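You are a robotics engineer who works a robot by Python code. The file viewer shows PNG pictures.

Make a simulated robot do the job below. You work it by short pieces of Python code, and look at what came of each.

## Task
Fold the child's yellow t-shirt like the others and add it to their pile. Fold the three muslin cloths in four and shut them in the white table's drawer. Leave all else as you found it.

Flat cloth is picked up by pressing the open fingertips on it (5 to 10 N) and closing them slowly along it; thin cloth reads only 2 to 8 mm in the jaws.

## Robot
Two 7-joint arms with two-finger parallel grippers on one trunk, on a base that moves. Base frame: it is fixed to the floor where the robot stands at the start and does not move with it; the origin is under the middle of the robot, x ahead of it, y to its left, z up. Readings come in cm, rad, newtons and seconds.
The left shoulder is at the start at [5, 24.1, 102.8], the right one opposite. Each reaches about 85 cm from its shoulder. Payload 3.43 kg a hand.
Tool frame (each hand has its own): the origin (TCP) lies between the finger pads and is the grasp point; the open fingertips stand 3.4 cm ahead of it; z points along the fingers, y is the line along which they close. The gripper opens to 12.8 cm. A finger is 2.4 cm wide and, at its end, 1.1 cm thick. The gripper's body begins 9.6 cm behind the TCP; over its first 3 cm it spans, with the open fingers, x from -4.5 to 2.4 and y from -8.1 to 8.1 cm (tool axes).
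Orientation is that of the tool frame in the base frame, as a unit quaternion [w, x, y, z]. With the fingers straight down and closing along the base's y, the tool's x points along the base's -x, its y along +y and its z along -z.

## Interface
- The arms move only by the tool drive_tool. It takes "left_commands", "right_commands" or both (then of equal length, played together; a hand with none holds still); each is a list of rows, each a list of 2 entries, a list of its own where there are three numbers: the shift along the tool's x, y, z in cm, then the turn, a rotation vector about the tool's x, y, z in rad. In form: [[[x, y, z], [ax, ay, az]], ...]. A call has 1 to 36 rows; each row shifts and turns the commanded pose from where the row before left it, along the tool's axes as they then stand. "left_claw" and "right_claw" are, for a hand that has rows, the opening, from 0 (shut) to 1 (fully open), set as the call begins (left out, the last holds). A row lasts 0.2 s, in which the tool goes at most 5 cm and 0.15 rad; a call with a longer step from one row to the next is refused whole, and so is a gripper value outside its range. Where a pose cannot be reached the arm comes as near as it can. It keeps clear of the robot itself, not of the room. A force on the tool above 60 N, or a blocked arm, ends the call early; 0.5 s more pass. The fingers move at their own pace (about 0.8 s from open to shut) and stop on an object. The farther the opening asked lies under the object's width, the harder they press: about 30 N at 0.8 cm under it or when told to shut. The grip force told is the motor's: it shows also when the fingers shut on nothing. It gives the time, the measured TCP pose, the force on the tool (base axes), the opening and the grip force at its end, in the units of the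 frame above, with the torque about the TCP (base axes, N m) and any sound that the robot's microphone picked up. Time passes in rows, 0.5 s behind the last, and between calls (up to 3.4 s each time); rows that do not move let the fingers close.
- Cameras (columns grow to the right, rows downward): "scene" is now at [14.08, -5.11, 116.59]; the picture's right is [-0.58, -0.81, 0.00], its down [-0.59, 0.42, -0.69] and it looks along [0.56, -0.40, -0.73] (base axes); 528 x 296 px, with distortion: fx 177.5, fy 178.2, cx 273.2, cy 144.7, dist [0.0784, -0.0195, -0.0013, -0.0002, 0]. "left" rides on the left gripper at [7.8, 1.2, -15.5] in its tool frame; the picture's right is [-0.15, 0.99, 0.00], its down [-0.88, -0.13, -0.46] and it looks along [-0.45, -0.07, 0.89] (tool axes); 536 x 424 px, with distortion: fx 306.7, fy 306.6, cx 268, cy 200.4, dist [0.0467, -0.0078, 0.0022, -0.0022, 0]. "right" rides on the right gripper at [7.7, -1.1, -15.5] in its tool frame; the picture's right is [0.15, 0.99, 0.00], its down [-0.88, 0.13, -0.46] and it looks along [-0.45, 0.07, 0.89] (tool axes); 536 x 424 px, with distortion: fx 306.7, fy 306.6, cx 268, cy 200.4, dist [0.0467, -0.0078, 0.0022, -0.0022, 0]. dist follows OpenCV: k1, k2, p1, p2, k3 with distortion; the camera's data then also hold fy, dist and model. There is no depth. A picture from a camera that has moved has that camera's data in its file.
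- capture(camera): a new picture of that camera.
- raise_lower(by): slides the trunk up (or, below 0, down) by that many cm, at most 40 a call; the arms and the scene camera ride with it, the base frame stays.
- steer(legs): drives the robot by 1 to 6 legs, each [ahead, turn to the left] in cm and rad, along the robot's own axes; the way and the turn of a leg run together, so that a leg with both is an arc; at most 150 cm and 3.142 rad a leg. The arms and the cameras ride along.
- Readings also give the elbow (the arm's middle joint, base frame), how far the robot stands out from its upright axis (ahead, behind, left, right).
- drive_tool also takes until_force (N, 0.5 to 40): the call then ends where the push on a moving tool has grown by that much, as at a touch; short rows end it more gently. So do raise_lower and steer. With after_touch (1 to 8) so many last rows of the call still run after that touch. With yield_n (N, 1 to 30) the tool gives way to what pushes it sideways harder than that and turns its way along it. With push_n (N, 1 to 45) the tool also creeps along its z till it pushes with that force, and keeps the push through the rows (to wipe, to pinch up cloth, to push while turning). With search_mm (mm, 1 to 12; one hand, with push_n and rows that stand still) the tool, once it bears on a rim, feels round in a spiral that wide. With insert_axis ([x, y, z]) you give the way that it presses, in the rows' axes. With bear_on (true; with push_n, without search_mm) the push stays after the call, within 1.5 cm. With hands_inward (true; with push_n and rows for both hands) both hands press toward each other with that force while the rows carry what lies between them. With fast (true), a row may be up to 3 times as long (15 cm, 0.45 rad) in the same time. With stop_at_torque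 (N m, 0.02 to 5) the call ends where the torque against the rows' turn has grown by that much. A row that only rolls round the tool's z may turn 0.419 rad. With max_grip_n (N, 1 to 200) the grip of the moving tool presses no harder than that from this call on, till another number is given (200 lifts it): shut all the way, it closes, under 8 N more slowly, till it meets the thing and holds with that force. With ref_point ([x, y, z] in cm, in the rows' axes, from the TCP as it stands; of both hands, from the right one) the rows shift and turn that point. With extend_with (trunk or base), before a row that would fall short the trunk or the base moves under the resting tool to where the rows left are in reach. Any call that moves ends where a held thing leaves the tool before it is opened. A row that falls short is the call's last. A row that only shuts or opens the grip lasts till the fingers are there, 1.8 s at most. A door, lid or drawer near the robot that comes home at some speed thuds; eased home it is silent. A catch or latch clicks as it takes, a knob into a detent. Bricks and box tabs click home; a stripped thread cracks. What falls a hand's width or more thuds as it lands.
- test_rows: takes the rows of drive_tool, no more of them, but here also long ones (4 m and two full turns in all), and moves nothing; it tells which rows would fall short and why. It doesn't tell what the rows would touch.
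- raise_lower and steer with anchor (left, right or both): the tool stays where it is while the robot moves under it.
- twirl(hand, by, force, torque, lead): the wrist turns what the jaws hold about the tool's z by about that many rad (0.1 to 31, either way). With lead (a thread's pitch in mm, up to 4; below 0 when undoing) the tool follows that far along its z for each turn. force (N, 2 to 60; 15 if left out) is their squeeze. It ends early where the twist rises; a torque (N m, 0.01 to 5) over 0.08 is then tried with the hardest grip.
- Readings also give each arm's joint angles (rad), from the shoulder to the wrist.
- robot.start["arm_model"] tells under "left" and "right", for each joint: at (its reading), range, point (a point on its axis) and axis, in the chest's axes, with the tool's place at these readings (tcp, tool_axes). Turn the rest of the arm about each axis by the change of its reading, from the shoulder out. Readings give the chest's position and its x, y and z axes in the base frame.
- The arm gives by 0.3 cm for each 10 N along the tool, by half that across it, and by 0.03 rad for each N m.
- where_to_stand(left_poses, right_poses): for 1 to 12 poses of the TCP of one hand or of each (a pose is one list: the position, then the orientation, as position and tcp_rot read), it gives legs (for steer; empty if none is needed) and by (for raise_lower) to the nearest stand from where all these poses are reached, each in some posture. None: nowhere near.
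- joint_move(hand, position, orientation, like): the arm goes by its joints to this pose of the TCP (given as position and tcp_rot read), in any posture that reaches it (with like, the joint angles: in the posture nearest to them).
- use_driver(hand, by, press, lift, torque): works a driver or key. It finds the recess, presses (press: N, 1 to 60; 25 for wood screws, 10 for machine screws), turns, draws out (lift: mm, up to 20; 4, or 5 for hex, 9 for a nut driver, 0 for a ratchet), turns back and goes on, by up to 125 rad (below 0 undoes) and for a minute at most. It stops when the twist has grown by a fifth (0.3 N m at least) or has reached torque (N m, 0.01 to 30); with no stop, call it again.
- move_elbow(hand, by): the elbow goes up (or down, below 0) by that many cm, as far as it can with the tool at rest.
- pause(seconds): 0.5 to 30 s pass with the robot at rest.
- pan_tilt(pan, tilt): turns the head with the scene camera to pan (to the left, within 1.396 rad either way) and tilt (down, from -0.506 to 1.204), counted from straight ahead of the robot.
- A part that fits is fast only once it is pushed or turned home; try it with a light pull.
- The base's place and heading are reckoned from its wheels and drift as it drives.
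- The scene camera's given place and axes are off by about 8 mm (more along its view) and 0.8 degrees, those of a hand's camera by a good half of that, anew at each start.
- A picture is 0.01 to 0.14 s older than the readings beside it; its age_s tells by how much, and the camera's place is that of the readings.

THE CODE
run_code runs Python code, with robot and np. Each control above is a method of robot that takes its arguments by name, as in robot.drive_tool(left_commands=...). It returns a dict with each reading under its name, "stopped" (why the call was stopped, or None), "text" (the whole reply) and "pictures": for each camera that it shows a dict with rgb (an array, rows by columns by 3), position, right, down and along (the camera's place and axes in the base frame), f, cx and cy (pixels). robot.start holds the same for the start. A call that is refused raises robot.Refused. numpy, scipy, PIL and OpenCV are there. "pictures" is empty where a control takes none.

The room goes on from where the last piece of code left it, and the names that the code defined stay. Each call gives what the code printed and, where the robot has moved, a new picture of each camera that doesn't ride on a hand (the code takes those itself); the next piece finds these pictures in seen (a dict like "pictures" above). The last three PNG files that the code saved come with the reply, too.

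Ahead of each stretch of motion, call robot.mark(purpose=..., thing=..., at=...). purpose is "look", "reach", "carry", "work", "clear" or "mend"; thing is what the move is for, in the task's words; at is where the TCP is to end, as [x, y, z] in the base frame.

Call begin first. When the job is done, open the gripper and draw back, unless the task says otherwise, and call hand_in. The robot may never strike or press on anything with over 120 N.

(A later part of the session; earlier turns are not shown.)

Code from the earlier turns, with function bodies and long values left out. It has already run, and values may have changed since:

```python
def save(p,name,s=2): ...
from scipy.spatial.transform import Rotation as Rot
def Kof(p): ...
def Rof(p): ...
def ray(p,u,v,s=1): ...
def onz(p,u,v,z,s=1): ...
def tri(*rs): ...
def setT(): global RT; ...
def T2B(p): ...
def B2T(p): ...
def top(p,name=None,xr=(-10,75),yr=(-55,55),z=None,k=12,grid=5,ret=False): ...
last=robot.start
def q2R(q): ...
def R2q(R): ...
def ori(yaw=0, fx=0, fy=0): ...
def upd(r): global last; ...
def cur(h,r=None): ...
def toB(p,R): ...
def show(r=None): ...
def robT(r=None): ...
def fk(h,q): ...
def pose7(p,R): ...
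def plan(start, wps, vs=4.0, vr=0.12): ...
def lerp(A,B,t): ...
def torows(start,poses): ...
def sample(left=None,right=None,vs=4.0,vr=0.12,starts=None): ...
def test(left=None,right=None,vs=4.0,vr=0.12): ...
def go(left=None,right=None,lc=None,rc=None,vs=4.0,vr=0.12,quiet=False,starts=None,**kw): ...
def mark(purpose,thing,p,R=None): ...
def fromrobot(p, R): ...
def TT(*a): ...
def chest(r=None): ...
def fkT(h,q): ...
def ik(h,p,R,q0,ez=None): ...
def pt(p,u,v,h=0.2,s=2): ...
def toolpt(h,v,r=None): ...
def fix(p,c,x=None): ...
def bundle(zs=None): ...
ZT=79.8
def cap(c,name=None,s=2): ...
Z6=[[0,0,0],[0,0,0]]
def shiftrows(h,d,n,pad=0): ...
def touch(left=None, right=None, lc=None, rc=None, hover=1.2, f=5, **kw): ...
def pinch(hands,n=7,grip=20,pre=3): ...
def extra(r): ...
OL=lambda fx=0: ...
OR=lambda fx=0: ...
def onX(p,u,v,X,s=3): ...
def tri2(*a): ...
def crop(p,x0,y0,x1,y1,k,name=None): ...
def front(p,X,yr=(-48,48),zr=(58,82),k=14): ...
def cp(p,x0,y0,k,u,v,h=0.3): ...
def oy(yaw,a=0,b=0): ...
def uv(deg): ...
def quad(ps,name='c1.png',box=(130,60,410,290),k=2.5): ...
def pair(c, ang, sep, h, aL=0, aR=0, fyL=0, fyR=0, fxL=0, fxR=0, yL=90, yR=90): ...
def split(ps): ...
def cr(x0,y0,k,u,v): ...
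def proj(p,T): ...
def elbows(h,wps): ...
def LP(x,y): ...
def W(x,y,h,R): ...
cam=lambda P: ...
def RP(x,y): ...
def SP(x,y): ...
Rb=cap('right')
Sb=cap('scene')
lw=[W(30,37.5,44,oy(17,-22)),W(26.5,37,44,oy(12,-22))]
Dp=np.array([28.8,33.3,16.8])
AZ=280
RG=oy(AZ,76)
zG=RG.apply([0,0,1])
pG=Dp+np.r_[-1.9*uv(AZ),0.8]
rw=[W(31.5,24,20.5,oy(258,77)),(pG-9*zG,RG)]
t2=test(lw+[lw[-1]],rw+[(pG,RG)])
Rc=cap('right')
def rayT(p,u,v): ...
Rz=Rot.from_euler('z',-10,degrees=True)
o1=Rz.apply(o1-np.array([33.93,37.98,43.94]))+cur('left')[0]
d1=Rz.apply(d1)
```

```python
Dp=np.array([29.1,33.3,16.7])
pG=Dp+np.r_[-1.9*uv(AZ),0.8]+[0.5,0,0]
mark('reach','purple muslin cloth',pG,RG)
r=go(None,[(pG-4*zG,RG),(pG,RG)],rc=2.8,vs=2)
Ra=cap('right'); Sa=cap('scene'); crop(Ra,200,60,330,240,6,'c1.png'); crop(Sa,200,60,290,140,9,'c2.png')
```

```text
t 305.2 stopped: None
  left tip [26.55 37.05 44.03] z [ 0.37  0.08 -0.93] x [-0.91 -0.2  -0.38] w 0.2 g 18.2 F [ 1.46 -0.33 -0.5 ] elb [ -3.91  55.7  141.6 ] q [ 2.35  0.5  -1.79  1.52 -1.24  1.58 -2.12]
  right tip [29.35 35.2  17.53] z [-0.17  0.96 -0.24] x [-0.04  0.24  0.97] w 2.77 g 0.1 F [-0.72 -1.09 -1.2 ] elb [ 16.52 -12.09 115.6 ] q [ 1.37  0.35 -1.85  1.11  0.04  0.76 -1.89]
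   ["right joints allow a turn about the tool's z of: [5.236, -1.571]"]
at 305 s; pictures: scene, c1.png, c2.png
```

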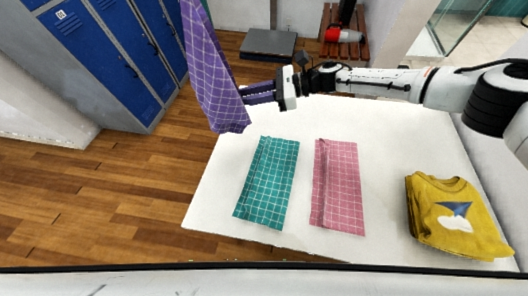

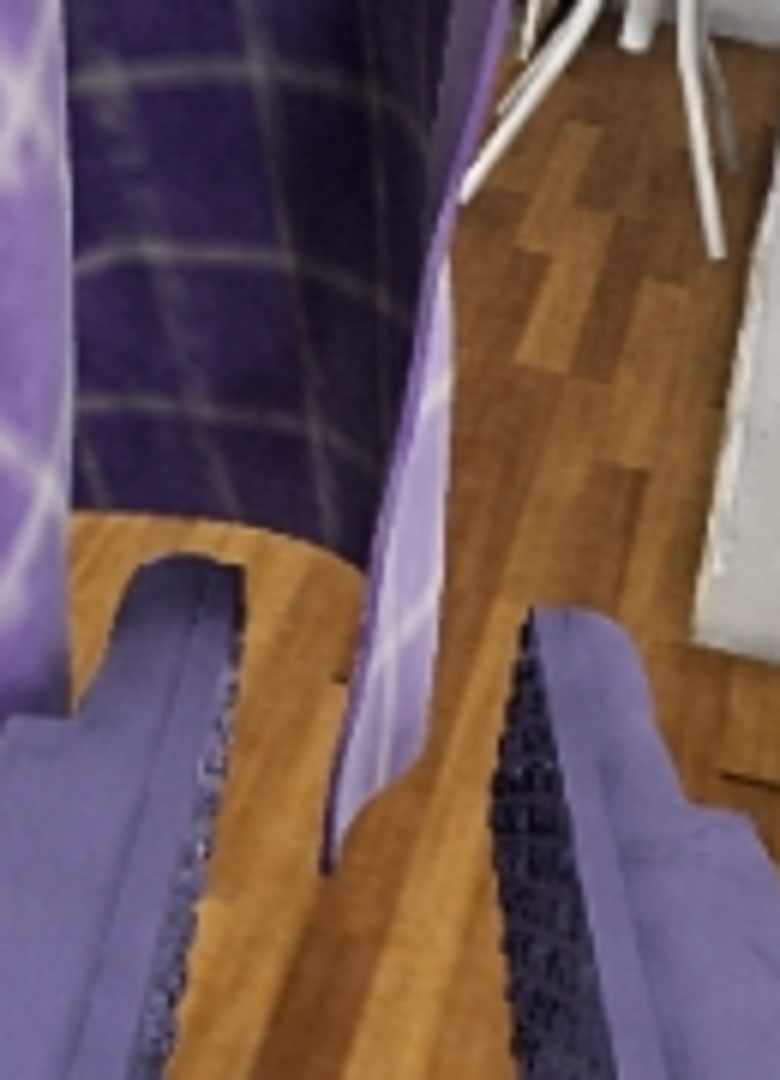

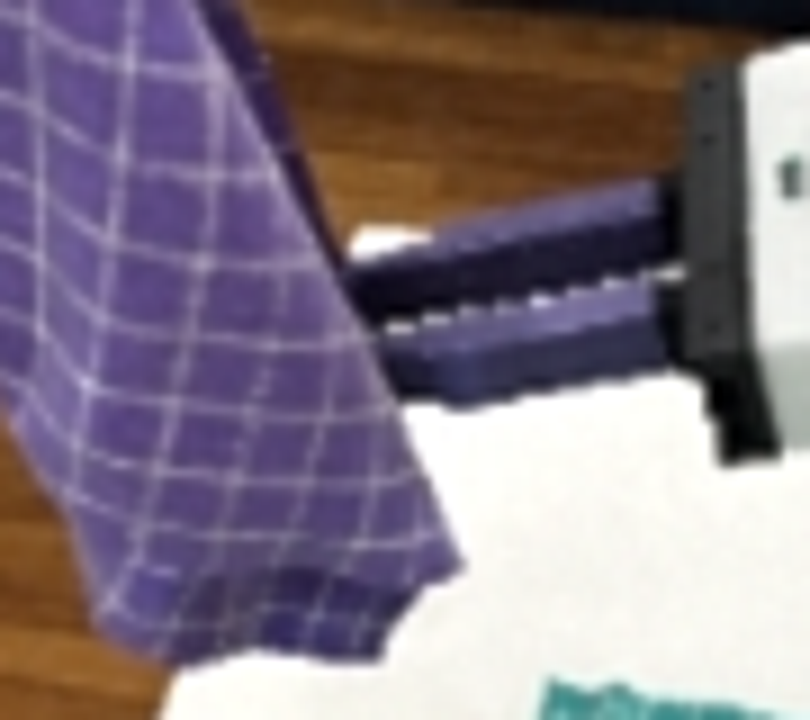

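```python
Ra=cap('right'); crop(Ra,230,60,310,230,7,'c1.png')
o2,d2=rayT(Rc,268,160); o3,d3=rayT(Ra,200+328/6,60+875/6)
for o,d in ((o1,d1),(o2,d2)):
    s=np.linalg.lstsq(np.c_[d,-d3],o3-o,rcond=None)[0]; print(o+s[0]*d,o3+s[1]*d3,s)
pR,RR=cur('right')
for dd in (16,17,18,19,20,21):
    P=o3+dd*d3; e=(cur('left')[0]-P); L_=np.linalg.norm(e); e/=L_
    print(dd,np.round(P,1),'tool',np.round(RR.inv().apply(P-pR),1),'len',round(L_,1),[np.round((proj(Ra,P+e*k)[:2]-[230,60])*7) for k in (0,1.8,4.2,6.6)])
```

```text
[29.29 33.88 16.53] [29.35 33.64 16.27] [33.71 19.07]
[29.32 33.46 16.44] [29.37 33.47 16.43] [27.02 18.83]
16 [29.6 31.4 18.3] tool [-0.1 -0.4 -3.9] len 26.5 [array([ 173., 1021.]), array([186., 798.]), array([205., 459.]), array([228.,  57.])]
17 [29.5 32.1 17.7] tool [-0.6 -0.3 -3. ] len 27.0 [array([ 173., 1021.]), array([185., 815.]), array([203., 502.]), array([224., 132.])]
18 [29.5 32.9 17. ] tool [-1.1 -0.3 -2.1] len 27.5 [array([ 173., 1021.]), array([184., 831.]), array([201., 541.]), array([220., 199.])]
19 [29.4 33.6 16.3] tool [-1.6 -0.3 -1.2] len 28.1 [array([ 173., 1021.]), array([183., 844.]), array([199., 576.]), array([217., 260.])]
20 [29.3 34.3 15.6] tool [-2.  -0.2 -0.4] len 28.6 [array([ 173., 1021.]), array([183., 856.]), array([197., 607.]), array([214., 314.])]
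21 [29.2 35.1 15. ] tool [-2.5 -0.2  0.5] len 29.3 [array([ 173., 1021.]), array([182., 868.]), array([195., 635.]), array([211., 363.])]
at 307 s; pictures: c1.png
```

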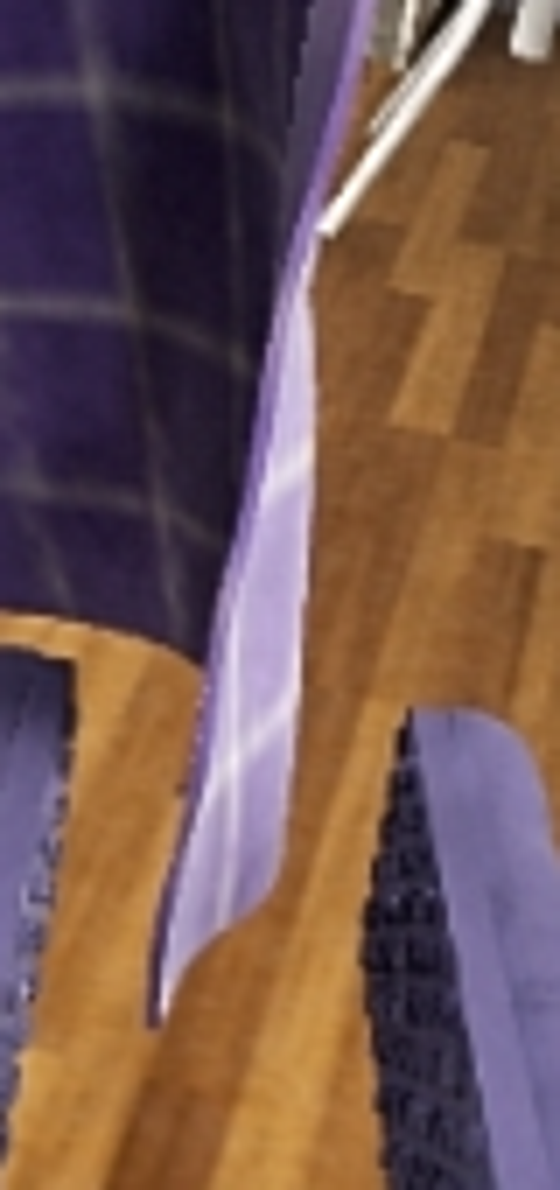

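```python
mark('work','purple muslin cloth',pG,RG)
r=upd(robot.drive_tool(right_commands=[Z6]*2,right_claw=0,max_grip_n=20)); show()
Ra=cap('right'); crop(Ra,200,60,330,240,5,'c1.png')
print('sep',np.linalg.norm(cur('left')[0]-cur('right')[0]))
print(last['text'][-1500:])
```

```text
t 308.7 stopped: None
  left tip [26.55 37.05 44.03] z [ 0.37  0.08 -0.93] x [-0.91 -0.2  -0.38] w 0.2 g 18.9 F [ 1.05 -0.62  0.  ] elb [ -3.87  55.61 141.6 ] q [ 2.35  0.5  -1.79  1.52 -1.24  1.58 -2.12]
  right tip [29.36 35.18 17.54] z [-0.17  0.96 -0.23] x [-0.04  0.23  0.97] w 0.2 g 18.0 F [-1.81 -0.6  -1.3 ] elb [ 16.52 -12.09 115.6 ] q [ 1.37  0.35 -1.87  1.11  0.07  0.76 -1.92]
sep 26.70054345142785
time_s: 308.7
left_position: [86.86, -13.95, 126.98]
left_tcp_rot: [0.191, 0.103, 0.976, -0.02]
left_contact_force: [0.7, -1.0, 0.0]
left_mean force: [0.88, -0.81, -0.22]
left_wrist_torque: [0.24, 0.24, 0.08]
left_width: 0.2
left_grasp_force: 18.9
left_joint angles: [2.349, 0.497, -1.792, 1.52, -1.236, 1.578, -2.117]
left_elbow: [68.0, 15.2, 141.6]
right_position: [89.1, -20.28, 98.14]
right_tcp_rot: [-0.38, 0.62, 0.483, 0.489]
right_contact_force: [-1.9, 0.2, -1.3]
right_mean force: [-1.46, -0.01, -1.17]
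right_wrist_torque: [0.57, -0.46, -0.49]
right_width: 0.2
right_grasp_force: 18.0
right_joint angles: [1.37, 0.354, -1.866, 1.114, 0.07, 0.759, -1.916]
right_elbow: [58.8, -54.9, 115.6]
right joints allow a turn about the tool's z of: [5.236, -1.571]
trunk travel left (down, up): [-39.1, 1.1]
robot x, y, heading: [33.99, -14.27, -0.256]
stands out: [61.0, 28.0, 44.0, 40.0]
chest position: [34.12, -14.41, 122.08]
chest axes: [[0.9682, -0.2503, 0.0], [0.2503, 0.9682, 0.0], [0.0, 0.0, 1.0]]
head pan, tilt: [0.0, 1.0]
at 309 s; pictures: scene, c1.png
```

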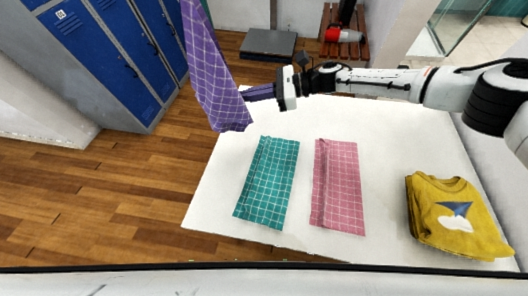

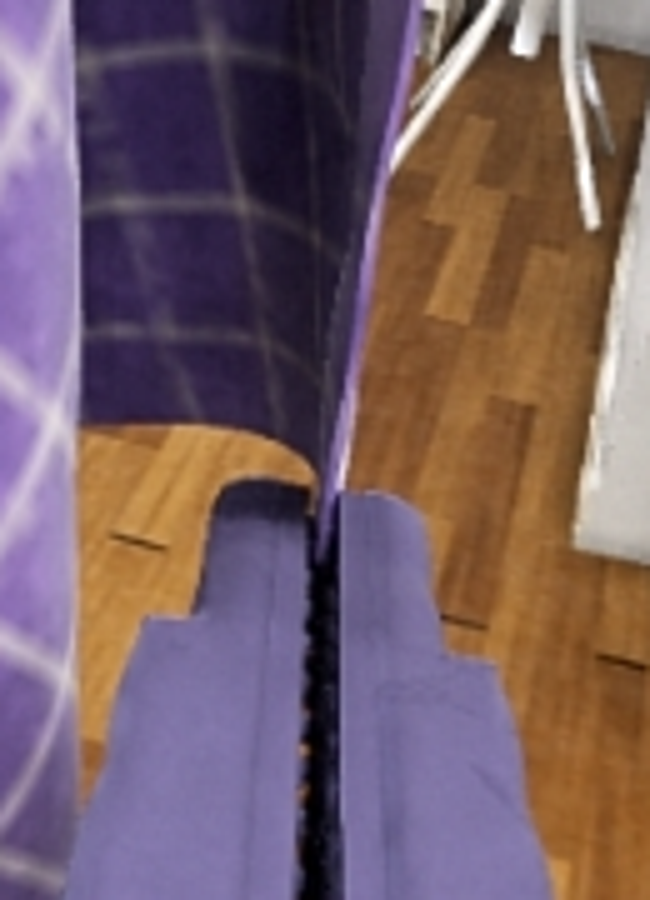

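```python
def Lo(yaw,a=0,fx=0,fy=0): return Rot.from_rotvec(np.radians([fy,-fx,0]))*oy(yaw,a)
def LR(y,h,RL,RR,xl=2.5,sep=26.0,dyl=0,dhl=0): return (np.array([xl,y+dyl,h+dhl]),RL),(np.array([xl+sep,y,h]),RR)
P1=(W(19,38,43,Lo(20,-18)),W(32,34,22.5,oy(305,55)))
P2=(W(9,41,37,Lo(32,-12)),W(33,38,28,Lo(340,5,10,30)))
P3=LR(46,30,Lo(45,-5),Lo(360,0,12,33))
for P in (P1,P2,P3): print(np.linalg.norm(P[0][0]-P[1][0]))
P4=LR(46,24,Lo(45,-5),Lo(360,0,12,33)); P5=LR(36,18,Lo(55,-5),Lo(360,0,10,22)); P6=LR(22.5,12,Lo(70,0),Lo(360,0,5,8))
P7=LR(32,7,Lo(85,0,5),Lo(360,0,10,12)); P8=LR(42.5,1.2,Lo(90,0,12),Lo(360,0,18,22))
t=test(*split([P1,P2,P3]))
t=test(*split([P1,P2,P3,P4,P5,P6,P7,P8]))
lw,rw=split([P1,P2,P3,P4,P5,P6,P7,P8]); elbows('right',rw); elbows('left',lw)
```

```text
24.60182920028509
25.80697580112788
26.0
17 rows: right hand would fall short: row 5 (row 5: the arm is stretched; short by 1.4 cm and 0.105 rad; no clear posture reaches the last pose from here; it does with the base 10.0 cm ahead and 0.0 to the left; it does with the tool turned by [0.209, 0.07, 0.14] rad about the base axes; with extend_with the robot looks for a place from which the rows are in reach)
31 rows: right hand would fall short: row 5 (row 5: the arm is stretched; short by 1.4 cm and 0.105 rad; another posture of the arm reaches the last pose; with extend_with the robot looks for a place from which the rows are in reach)
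[29.9 34.9 18.6] err 0.0 elbow [ 17.1 -10.   38. ] wrist [36.5 10.1 26.9] q [ 1.45  0.28 -1.93  0.99  0.02  0.9  -1.84]
[31.6 34.2 21.7] err 0.22 elbow [15.1  3.2 39. ] wrist [42.9 14.2 35.8] q [ 1.49 -0.15 -2.    0.13 -0.15  1.57 -1.75]
[32.3 35.  23.9] err 0.33 elbow [14.5  5.1 42.5] wrist [41.6 18.  42.6] q [ 1.61 -0.22 -2.02  0.13 -0.31  1.56 -1.86]
[32.6 36.4 25.8] err 0.0 elbow [15.4  0.7 49.1] wrist [37.3 21.2 47.6] q [ 1.82 -0.07 -2.05  0.66 -0.43  1.21 -1.9 ]
[32.9 37.8 27.7] err 0.0 elbow [14.1 -0.6 54.1] wrist [31.7 23.5 50.6] q [ 1.99 -0.03 -2.11  0.96 -0.59  0.93 -1.92]
[29.4 44.4 29.6] err 0.0 elbow [11.5  3.4 56.5] wrist [24.7 30.  51.9] q [ 2.1  -0.18 -2.11  1.04 -0.72  0.78 -1.96]
[28.5 42.8 22.1] err 0.0 elbow [12.   3.7 55.2] wrist [23.4 29.6 45.1] q [ 2.05 -0.19 -2.22  1.17 -0.79  0.63 -1.93]
[28.5 31.8 16.1] err 0.0 elbow [13.1 -0.1 56. ] wrist [24.6 23.6 41.6] q [ 2.08 -0.07 -2.33  1.37 -0.82  0.68 -1.95]
[28.5 24.6 10.9] err 0.0 elbow [13.9 -1.1 54.8] wrist [25.6 20.5 37.4] q [ 2.04 -0.03 -2.43  1.42 -0.85  0.72 -1.98]
[28.5 35.3  5.2] err 0.0 elbow [12.5  7.1 49.2] wrist [22.7 28.3 30.6] q [ 1.87 -0.31 -2.51  1.18 -0.92  0.53 -1.81]
[28.5 42.5  1.2] err 0.0 elbow [11.8  9.6 42.4] wrist [20.4 32.6 24.9] q [ 1.63 -0.4  -2.45  0.97 -1.31  0.48 -1.54]
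shoulder [-13.6  -8.2  42.3]
[22.6 37.5 43.5] err 0.0 elbow [-5.6 57.  62.1] wrist [13.8 35.  68.9] q [ 2.39  0.55 -1.79  1.64 -1.19  1.62 -1.99]
[12.1 40.1 38.9] err 0.0 elbow [-10.5  61.6  60.8] wrist [ 6.4 37.  65.1] q [ 2.48  0.76 -1.83  2.   -1.07  1.65 -1.65]
[ 4.2 44.7 31.8] err 0.0 elbow [-15.7  66.9  55.2] wrist [ 1.7 42.7 58.6] q [ 2.49  1.06 -1.93  2.29 -1.06  1.66 -1.42]
[ 2.5 43.6 22.5] err 0.0 elbow [-14.2  67.6  52.6] wrist [ 0.9 41.8 49.4] q [ 2.33  1.09 -2.06  2.47 -1.29  1.47 -1.2 ]
[ 2.5 33.5 16.9] err 0.0 elbow [-2.  59.6 55. ] wrist [ 1.4 31.9 43.8] q [ 2.11  0.62 -2.02  2.45 -1.41  1.23 -0.6 ]
[ 2.5 22.8 12.1] err 0.0 elbow [ 5.8 49.6 52.3] wrist [ 2.5 22.8 39.1] q [ 1.93  0.23 -1.98  2.26 -1.49  1.11 -0.16]
[ 2.5 32.4  6.8] err 0.0 elbow [ 1.8 58.6 48.3] wrist [ 0.  32.4 33.7] q [ 1.84  0.56 -2.22  2.45 -1.93  1.09  0.11]
[ 2.5 42.5  1.2] err 0.0 elbow [-8.  67.1 44.2] wrist [-3.1 42.5 27.6] q [ 1.76  0.98 -2.52  2.47 -2.42  1.01  0.  ]
[ 2.5 42.5  1.2] err 0.0 elbow [-8.  67.1 44.2] wrist [-3.1 42.5 27.6] q [ 1.76  0.98 -2.52  2.47 -2.42  1.01  0.  ]
shoulder [-21.8  39.3  42.3]
at 309 s; pictures: scene
```

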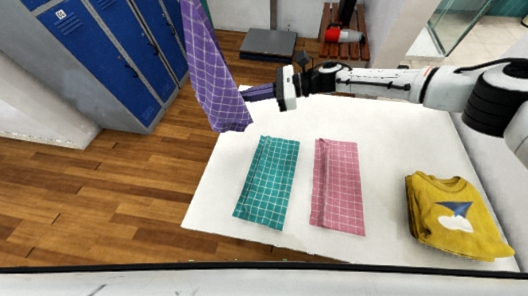

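```python
P1=(W(18,37,44,Lo(20,-18)),W(29.5,33,23.5,Lo(300,50,5,0)))
P2=(W(8,40,38,Lo(32,-12)),W(31.5,37.5,29.5,Lo(338,5,10,30)))
P3=LR(46,30,Lo(45,-5),Lo(360,0,12,33),xl=3.5,sep=26.3)
lw,rw=split([P1,P2,P3]); print([round(np.linalg.norm(a[0]-b[0]),1) for a,b in zip(lw,rw)])
t=test(lw,rw)
if 'every row' in t['text']:
    mark('work','purple muslin cloth',*rw[-1])
    r=go(lw,rw,vs=2.8,vr=0.11)
    La=cap('left','L9.png',1); Ra=cap('right','R9.png',1); Sa=cap('scene','S9.png',2)
```

```text
[np.float64(23.8), np.float64(25.1), np.float64(26.3)]
17 rows: every row is in reach
t 312.9 stopped: None
  left tip [ 3.55 46.08 29.96] z [ 0.07  0.06 -1.  ] x [-0.71 -0.7  -0.09] w 0.2 g 18.6 F [ 4.19 -1.51 -0.7 ] elb [-16.62  67.86 133.1 ] q [ 2.47  1.13 -1.96  2.31 -1.1   1.67 -1.4 ]
  right tip [29.56 46.1  29.9 ] z [ 0.2   0.54 -0.82] x [-0.98  0.06 -0.2 ] w 0.2 g 18.0 F [-1.91 -0.64 -0.6 ] elb [ 10.68   5.03 136.  ] q [ 2.1  -0.24 -2.13  0.97 -0.69  0.78 -2.03]
   ["left joints allow a turn about the tool's z of: [1.571, -4.538]", "right joints allow a turn about the tool's z of: [0.524, -1.047]"]
at 313 s; pictures: scene, L9.png, R9.png, S9.png
```

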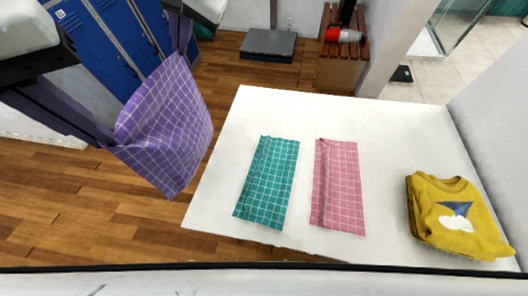

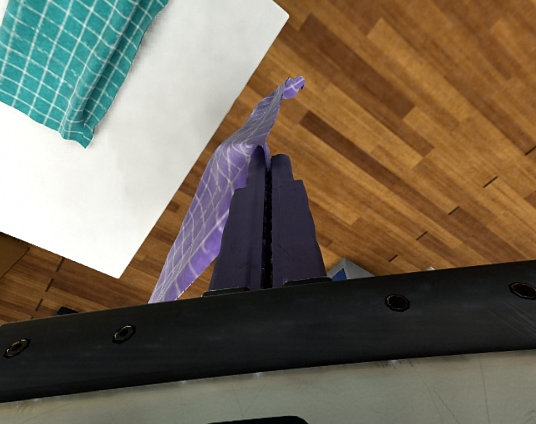

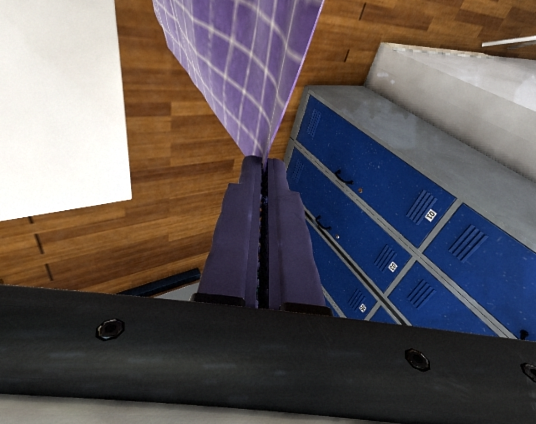

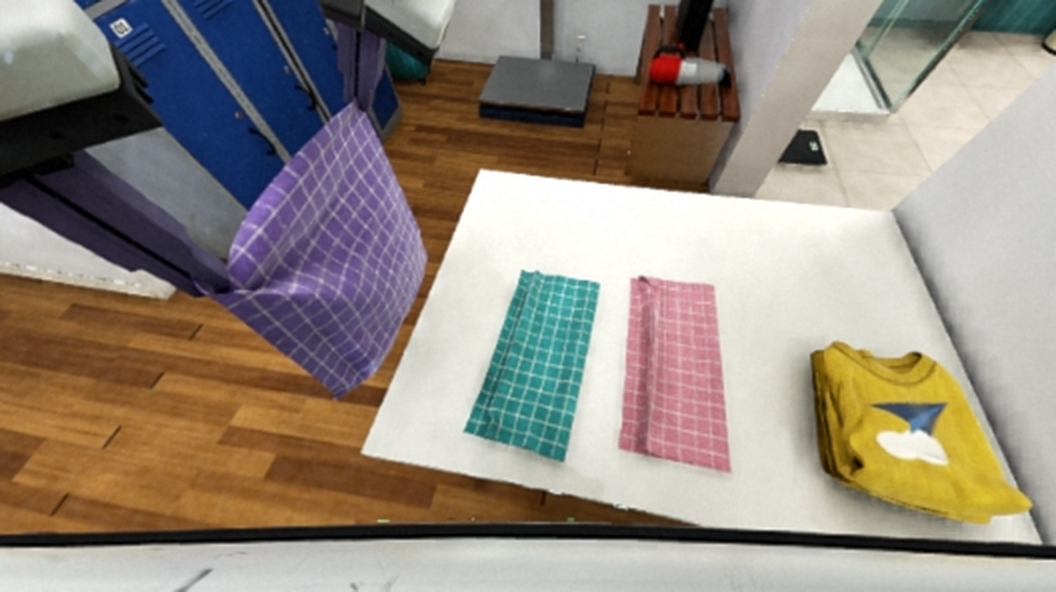

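```python
La=cap('left'); Ra=cap('right'); Sa=cap('scene')
crop(Sa,85,40,230,210,6,'c1.png'); crop(La,135,55,325,320,4,'c2.png')
```

```text
at 315 s; pictures: c1.png, c2.png
```

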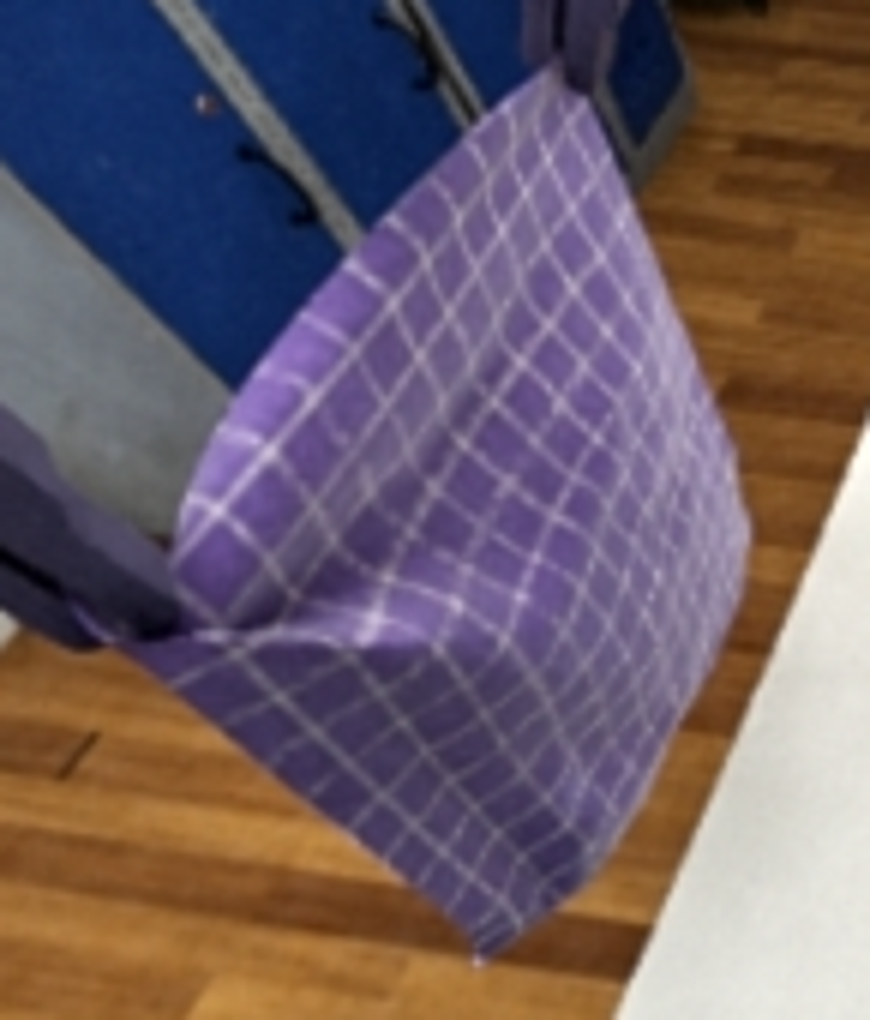

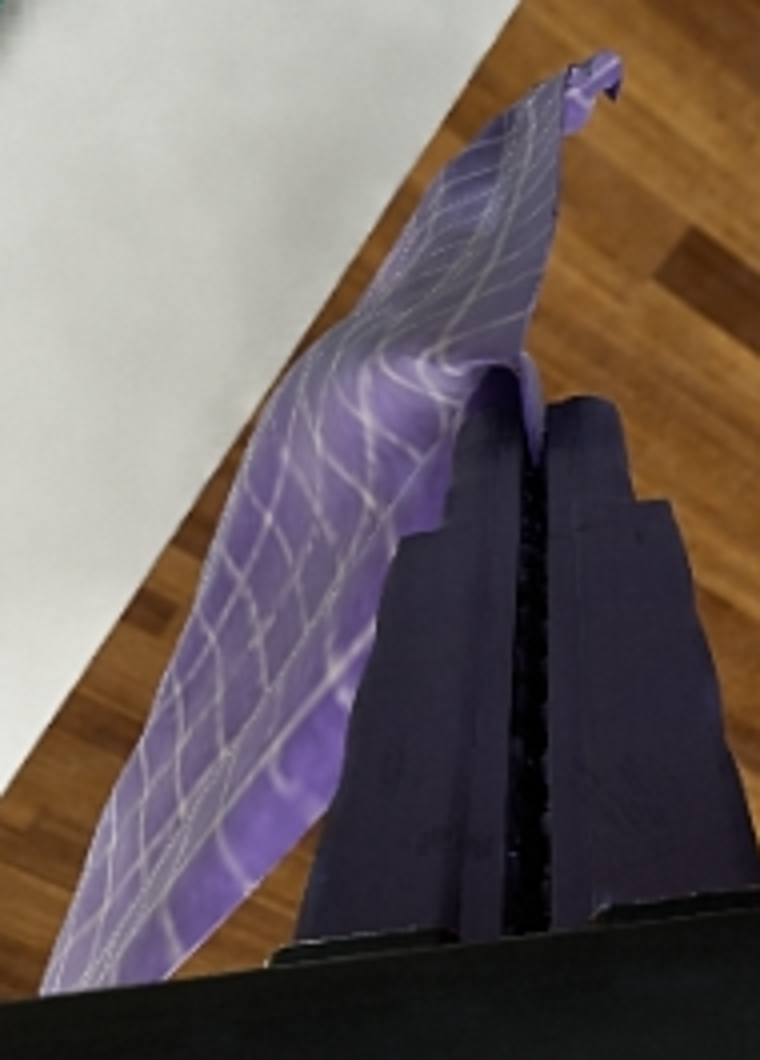

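```python
XL,SEP=3.3,26.7
P4=LR(45.5,25,Lo(50,-5),Lo(360,0,12,32),XL,SEP); P5=LR(37,19.5,Lo(62,-3),Lo(360,0,10,22),XL,SEP); P5b=LR(30,15,Lo(72,0),Lo(360,0,8,14),XL,SEP); P6=LR(23.5,12,Lo(80,0),Lo(360,0,5,8),XL,SEP)
lw,rw=split([P4,P5,P5b,P6]); t=test(lw,rw)
if 'every row' in t['text']:
    mark('work','purple muslin cloth',*rw[-1])
    r=go(lw,rw,vs=2.0,vr=0.1)
    La=cap('left','L9.png',2); Ra=cap('right','R9.png',1); Sa=cap('scene','S9.png',2)
```

```text
8 rows: every row is in reach
t 319.1 stopped: None
  left tip [ 3.34 23.51 12.12] z [-0.  0. -1.] x [-0.17 -0.99 -0.  ] w 0.2 g 18.3 F [ 5.41 -0.09 -2.  ] elb [  5.2  49.6 133.5] q [ 1.99  0.24 -2.03  2.25 -1.45  1.06 -0.03]
  right tip [30.1  23.5  12.06] z [ 0.08  0.14 -0.99] x [-1.   -0.   -0.08] w 0.2 g 17.7 F [-3.61  0.46  0.3 ] elb [ 15.79  -4.63 131.4 ] q [ 1.92  0.1  -2.23  1.35 -1.06  0.93 -1.96]
   ["left joints allow a turn about the tool's z of: [2.967, -3.84]", "right joints allow a turn about the tool's z of: [5.061, -1.047]"]
at 319 s; pictures: scene, L9.png, R9.png, S9.png
```

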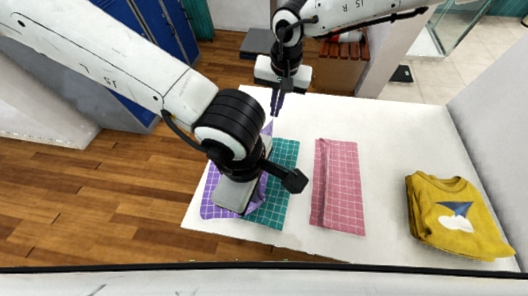

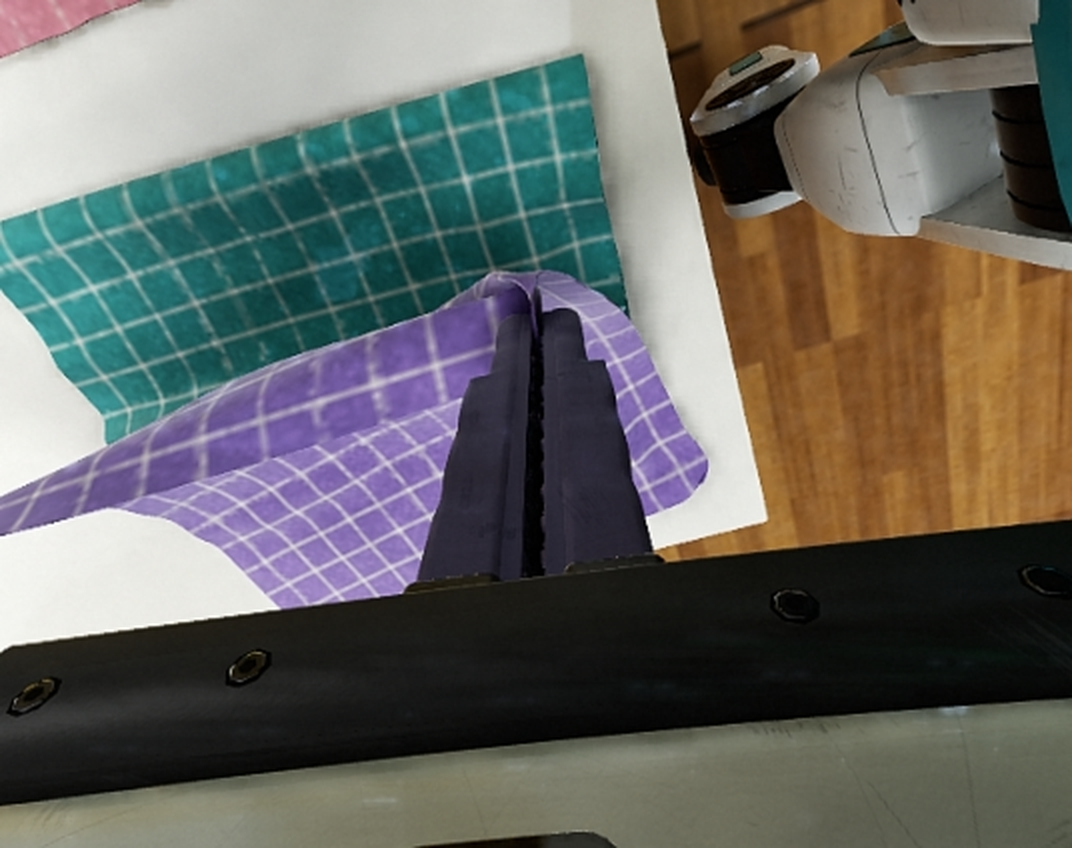

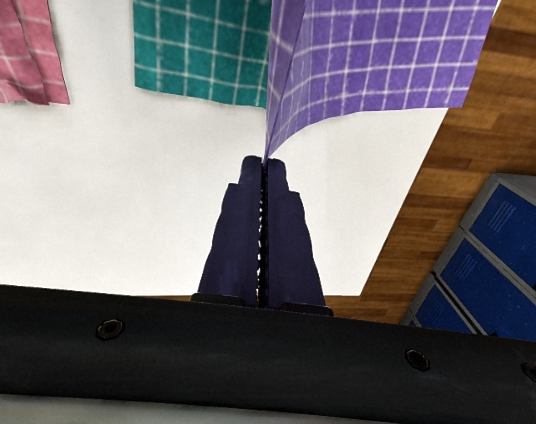

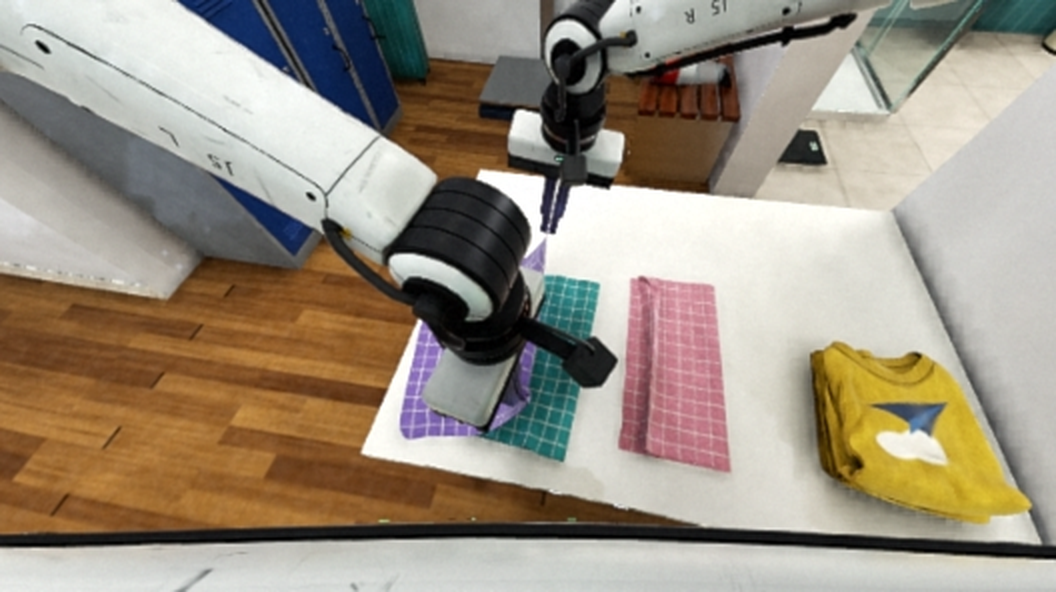

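```python
La=cap('left'); Ra=cap('right'); Sa=cap('scene')
print('far corner',pt(Ra,463,107,0.3,1),'trail',pt(Ra,497,0,0.3,1),'far side',pt(Ra,400,110,0.3,1),pt(Ra,340,117,0.4,1),'table edge',pt(Ra,447,108,0.22,1))
print('near',pt(La,708,462,0.4),pt(La,690,497,0.3),pt(La,648,517,0.3),'near side',pt(La,660,380,0.4),pt(La,630,320,1),'table corner',pt(La,766,520,0.22),'far side',pt(La,280,606,0.3),pt(La,215,545,0.3))
print('scene',pt(Sa,403,436,0.3),pt(Sa,400,420,.3),pt(Sa,418,330,0.3),pt(Sa,470,434,0.3))
crop(La,290,170,390,280,9,'c1.png'); crop(Ra,230,0,536,180,4,'c2.png'); crop(Sa,185,150,285,235,10,'c3.png')
```

```text
far corner [26.61 45.08] trail [17.86 43.18] far side [27.67 38.5 ] [29.04 32.49] table edge [26.92 43.47]
near [-2.04 37.86] [-0.51 40.04] [ 2.26 40.68] near side [-0.65 31.81] [ 0.04 27.71] table corner [-4.55 43.27] far side [27.06 39.76] [28.28 33.91]
scene [-1.66 38.82] [ 0.29 40.1 ] [14.29 42.9 ] [ 0.07 29.64]
at 319 s; pictures: c1.png, c2.png, c3.png
```

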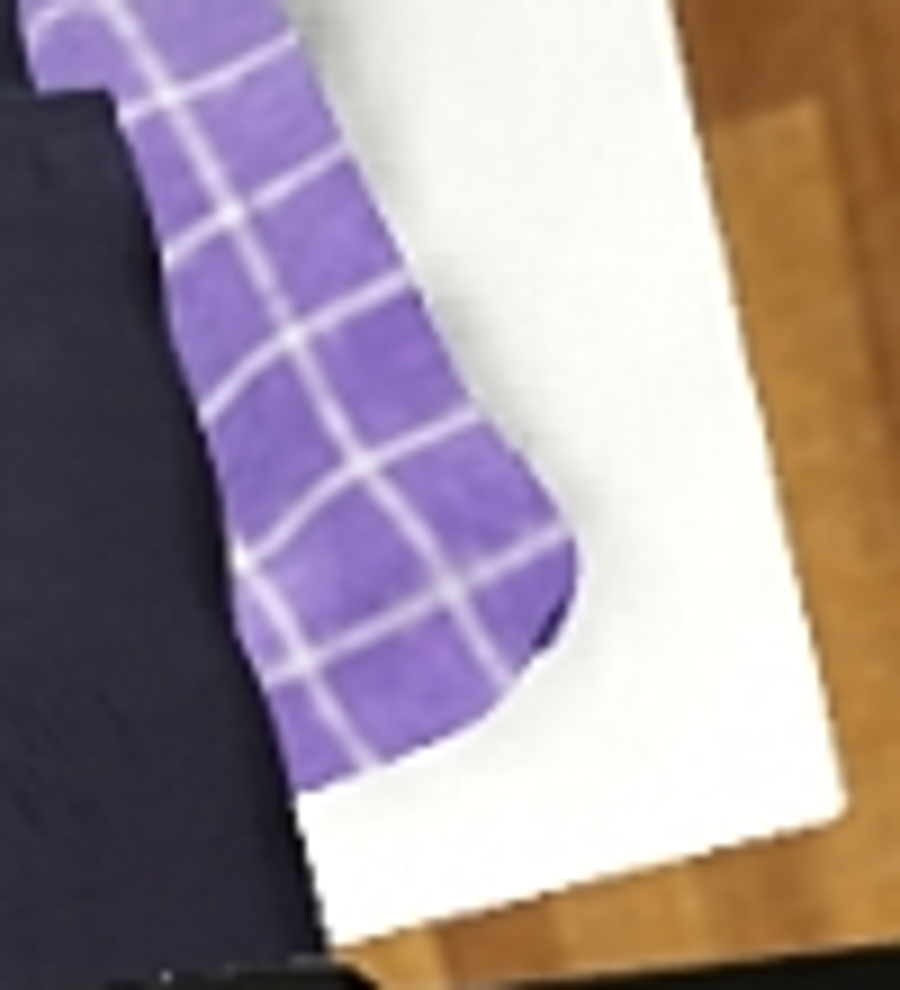

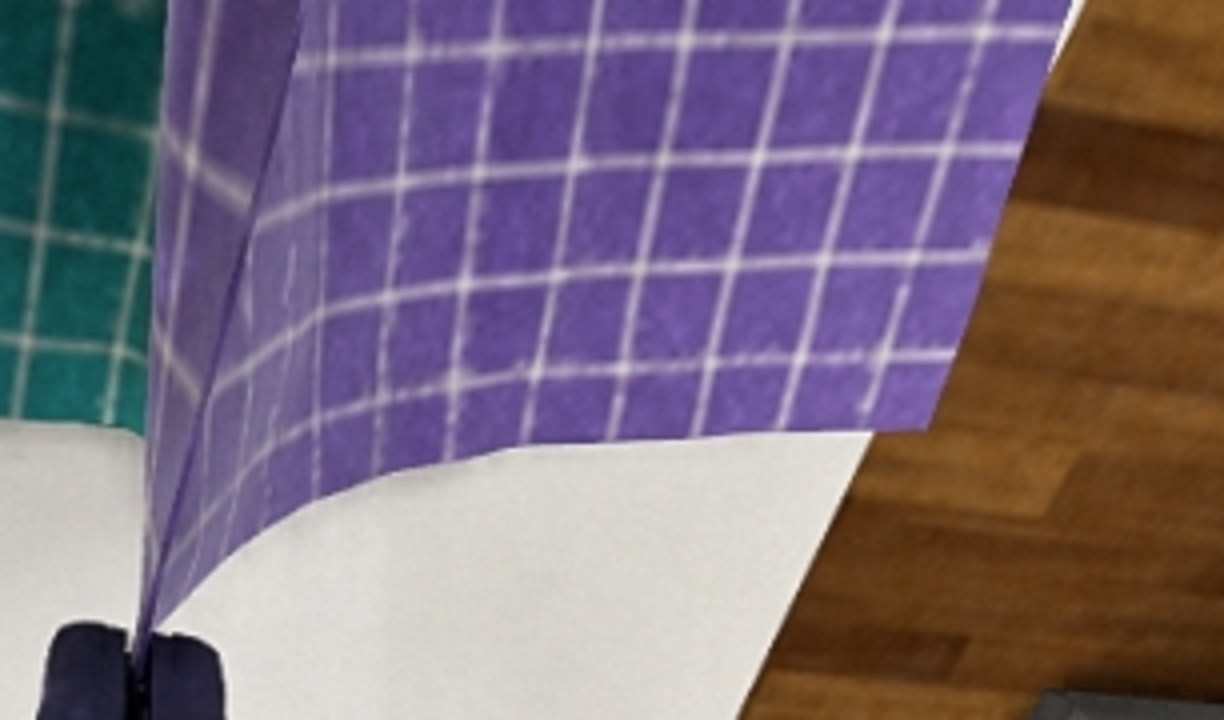

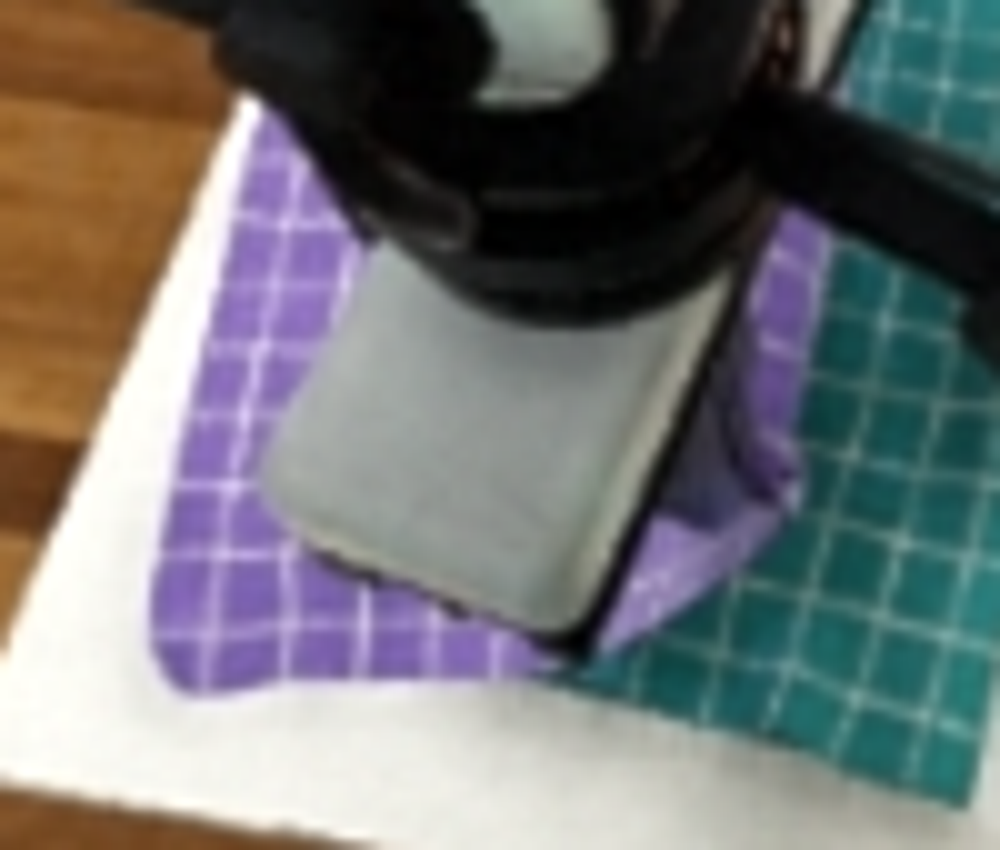

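```python
lw=[W(2.6,25,9.5,Lo(88)),W(1.5,31,7,Lo(96)),W(0.6,36,4.1,Lo(100)),W(0.0,39.0,1.8,Lo(100))]
rw=[W(28.8,28.3,9.7,Lo(365,0,9,8)),W(27.4,35,7.2,Lo(369,0,14,10)),W(26.4,40,4.3,Lo(370,0,18,12)),W(25.8,43.1,2.0,Lo(370,0,19,13))]
print([round(np.linalg.norm(a[0]-b[0]),1) for a,b in zip(lw,rw)])
t=test(lw,rw)
if 'every row' in t['text']:
    mark('work','purple muslin cloth',*rw[-1])
    r=go(lw,rw,vs=1.6,vr=0.1)
    La=cap('left','L9.png',2); Ra=cap('right','R9.png',2); Sa=cap('scene','S9.png',2)
```

```text
[np.float64(26.4), np.float64(26.2), np.float64(26.1), np.float64(26.1)]
6 rows: right hand would fall short: row 6 (row 6: the arm would meet the robot's body; short by 2.7 cm and 0.017 rad; the last pose is in reach with the trunk moved by -10.0 cm; with extend_with the robot looks for a place from which the rows are in reach)
at 319 s; pictures: scene
```

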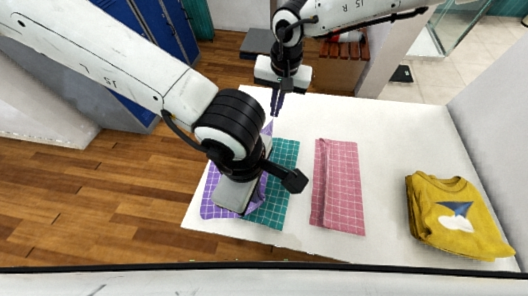

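```python
for fx,fy in [(12,18),(15,21),(12,24),(8,24)]:
    rw=[W(28.8,28.3,9.7,Lo(365,0,7,9)),W(27.4,35,7.2,Lo(369,0,fx*.8,fy*.6)),W(26.4,40,4.3,Lo(370,0,fx,fy*.9)),W(25.8,43.1,2.0,Lo(370,0,fx,fy))]
    print(fx,fy); t=test(lw+[W(0,39,1.0,Lo(100)),W(-1,39.5,1.0,Lo(100))],rw+[W(25.8,43.1,1.1,Lo(370,0,fx,fy)),W(25.8,44.5,1.1,Lo(370,0,fx,fy+4))])
```

```text
12 18
7 rows: every row is in reach
15 21
7 rows: every row is in reach
12 24
7 rows: every row is in reach
8 24
7 rows: every row is in reach
at 319 s; pictures: scene
```

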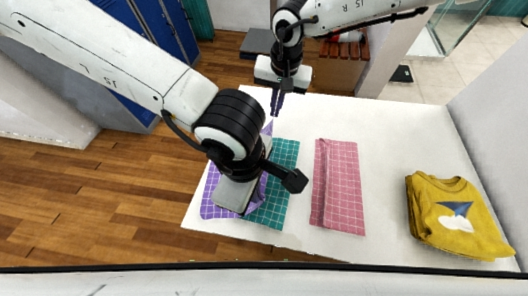

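```python
fx,fy=12,18
rw=[W(28.8,28.3,9.7,Lo(365,0,7,9)),W(27.4,35,7.2,Lo(369,0,fx*.8,fy*.6)),W(26.4,40,4.3,Lo(370,0,fx,fy*.9)),W(25.8,43.0,2.0,Lo(370,0,fx,fy))]
mark('work','purple muslin cloth',*rw[-1])
r=go(lw,rw,vs=1.6,vr=0.1)
La=cap('left','L9.png',2); Ra=cap('right','R9.png',2); Sa=cap('scene','S9.png',2)
```

```text
t 323.7 stopped: None
  left tip [-0.19 38.94  1.69] z [-0.   -0.01 -1.  ] x [ 0.17 -0.99  0.  ] w 0.2 g 18.2 F [ 1.69 -0.34 -0.3 ] elb [ -5.78  65.94 120.9 ] q [ 1.59  0.91 -2.19  2.42 -2.04  1.17  0.02]
  right tip [26.05 43.    1.91] z [ 0.21  0.3  -0.93] x [-0.96 -0.13 -0.26] w 0.2 g 18.2 F [-2.5  -1.02 -0.1 ] elb [ 12.36   6.66 113.5 ] q [ 1.29 -0.27 -1.71  0.88 -1.91  1.02 -1.89]
   ["left joints allow a turn about the tool's z of: [3.142, -3.142]", "right joints allow a turn about the tool's z of: [3.142, -1.047]"]
at 324 s; pictures: scene, L9.png, R9.png, S9.png
```

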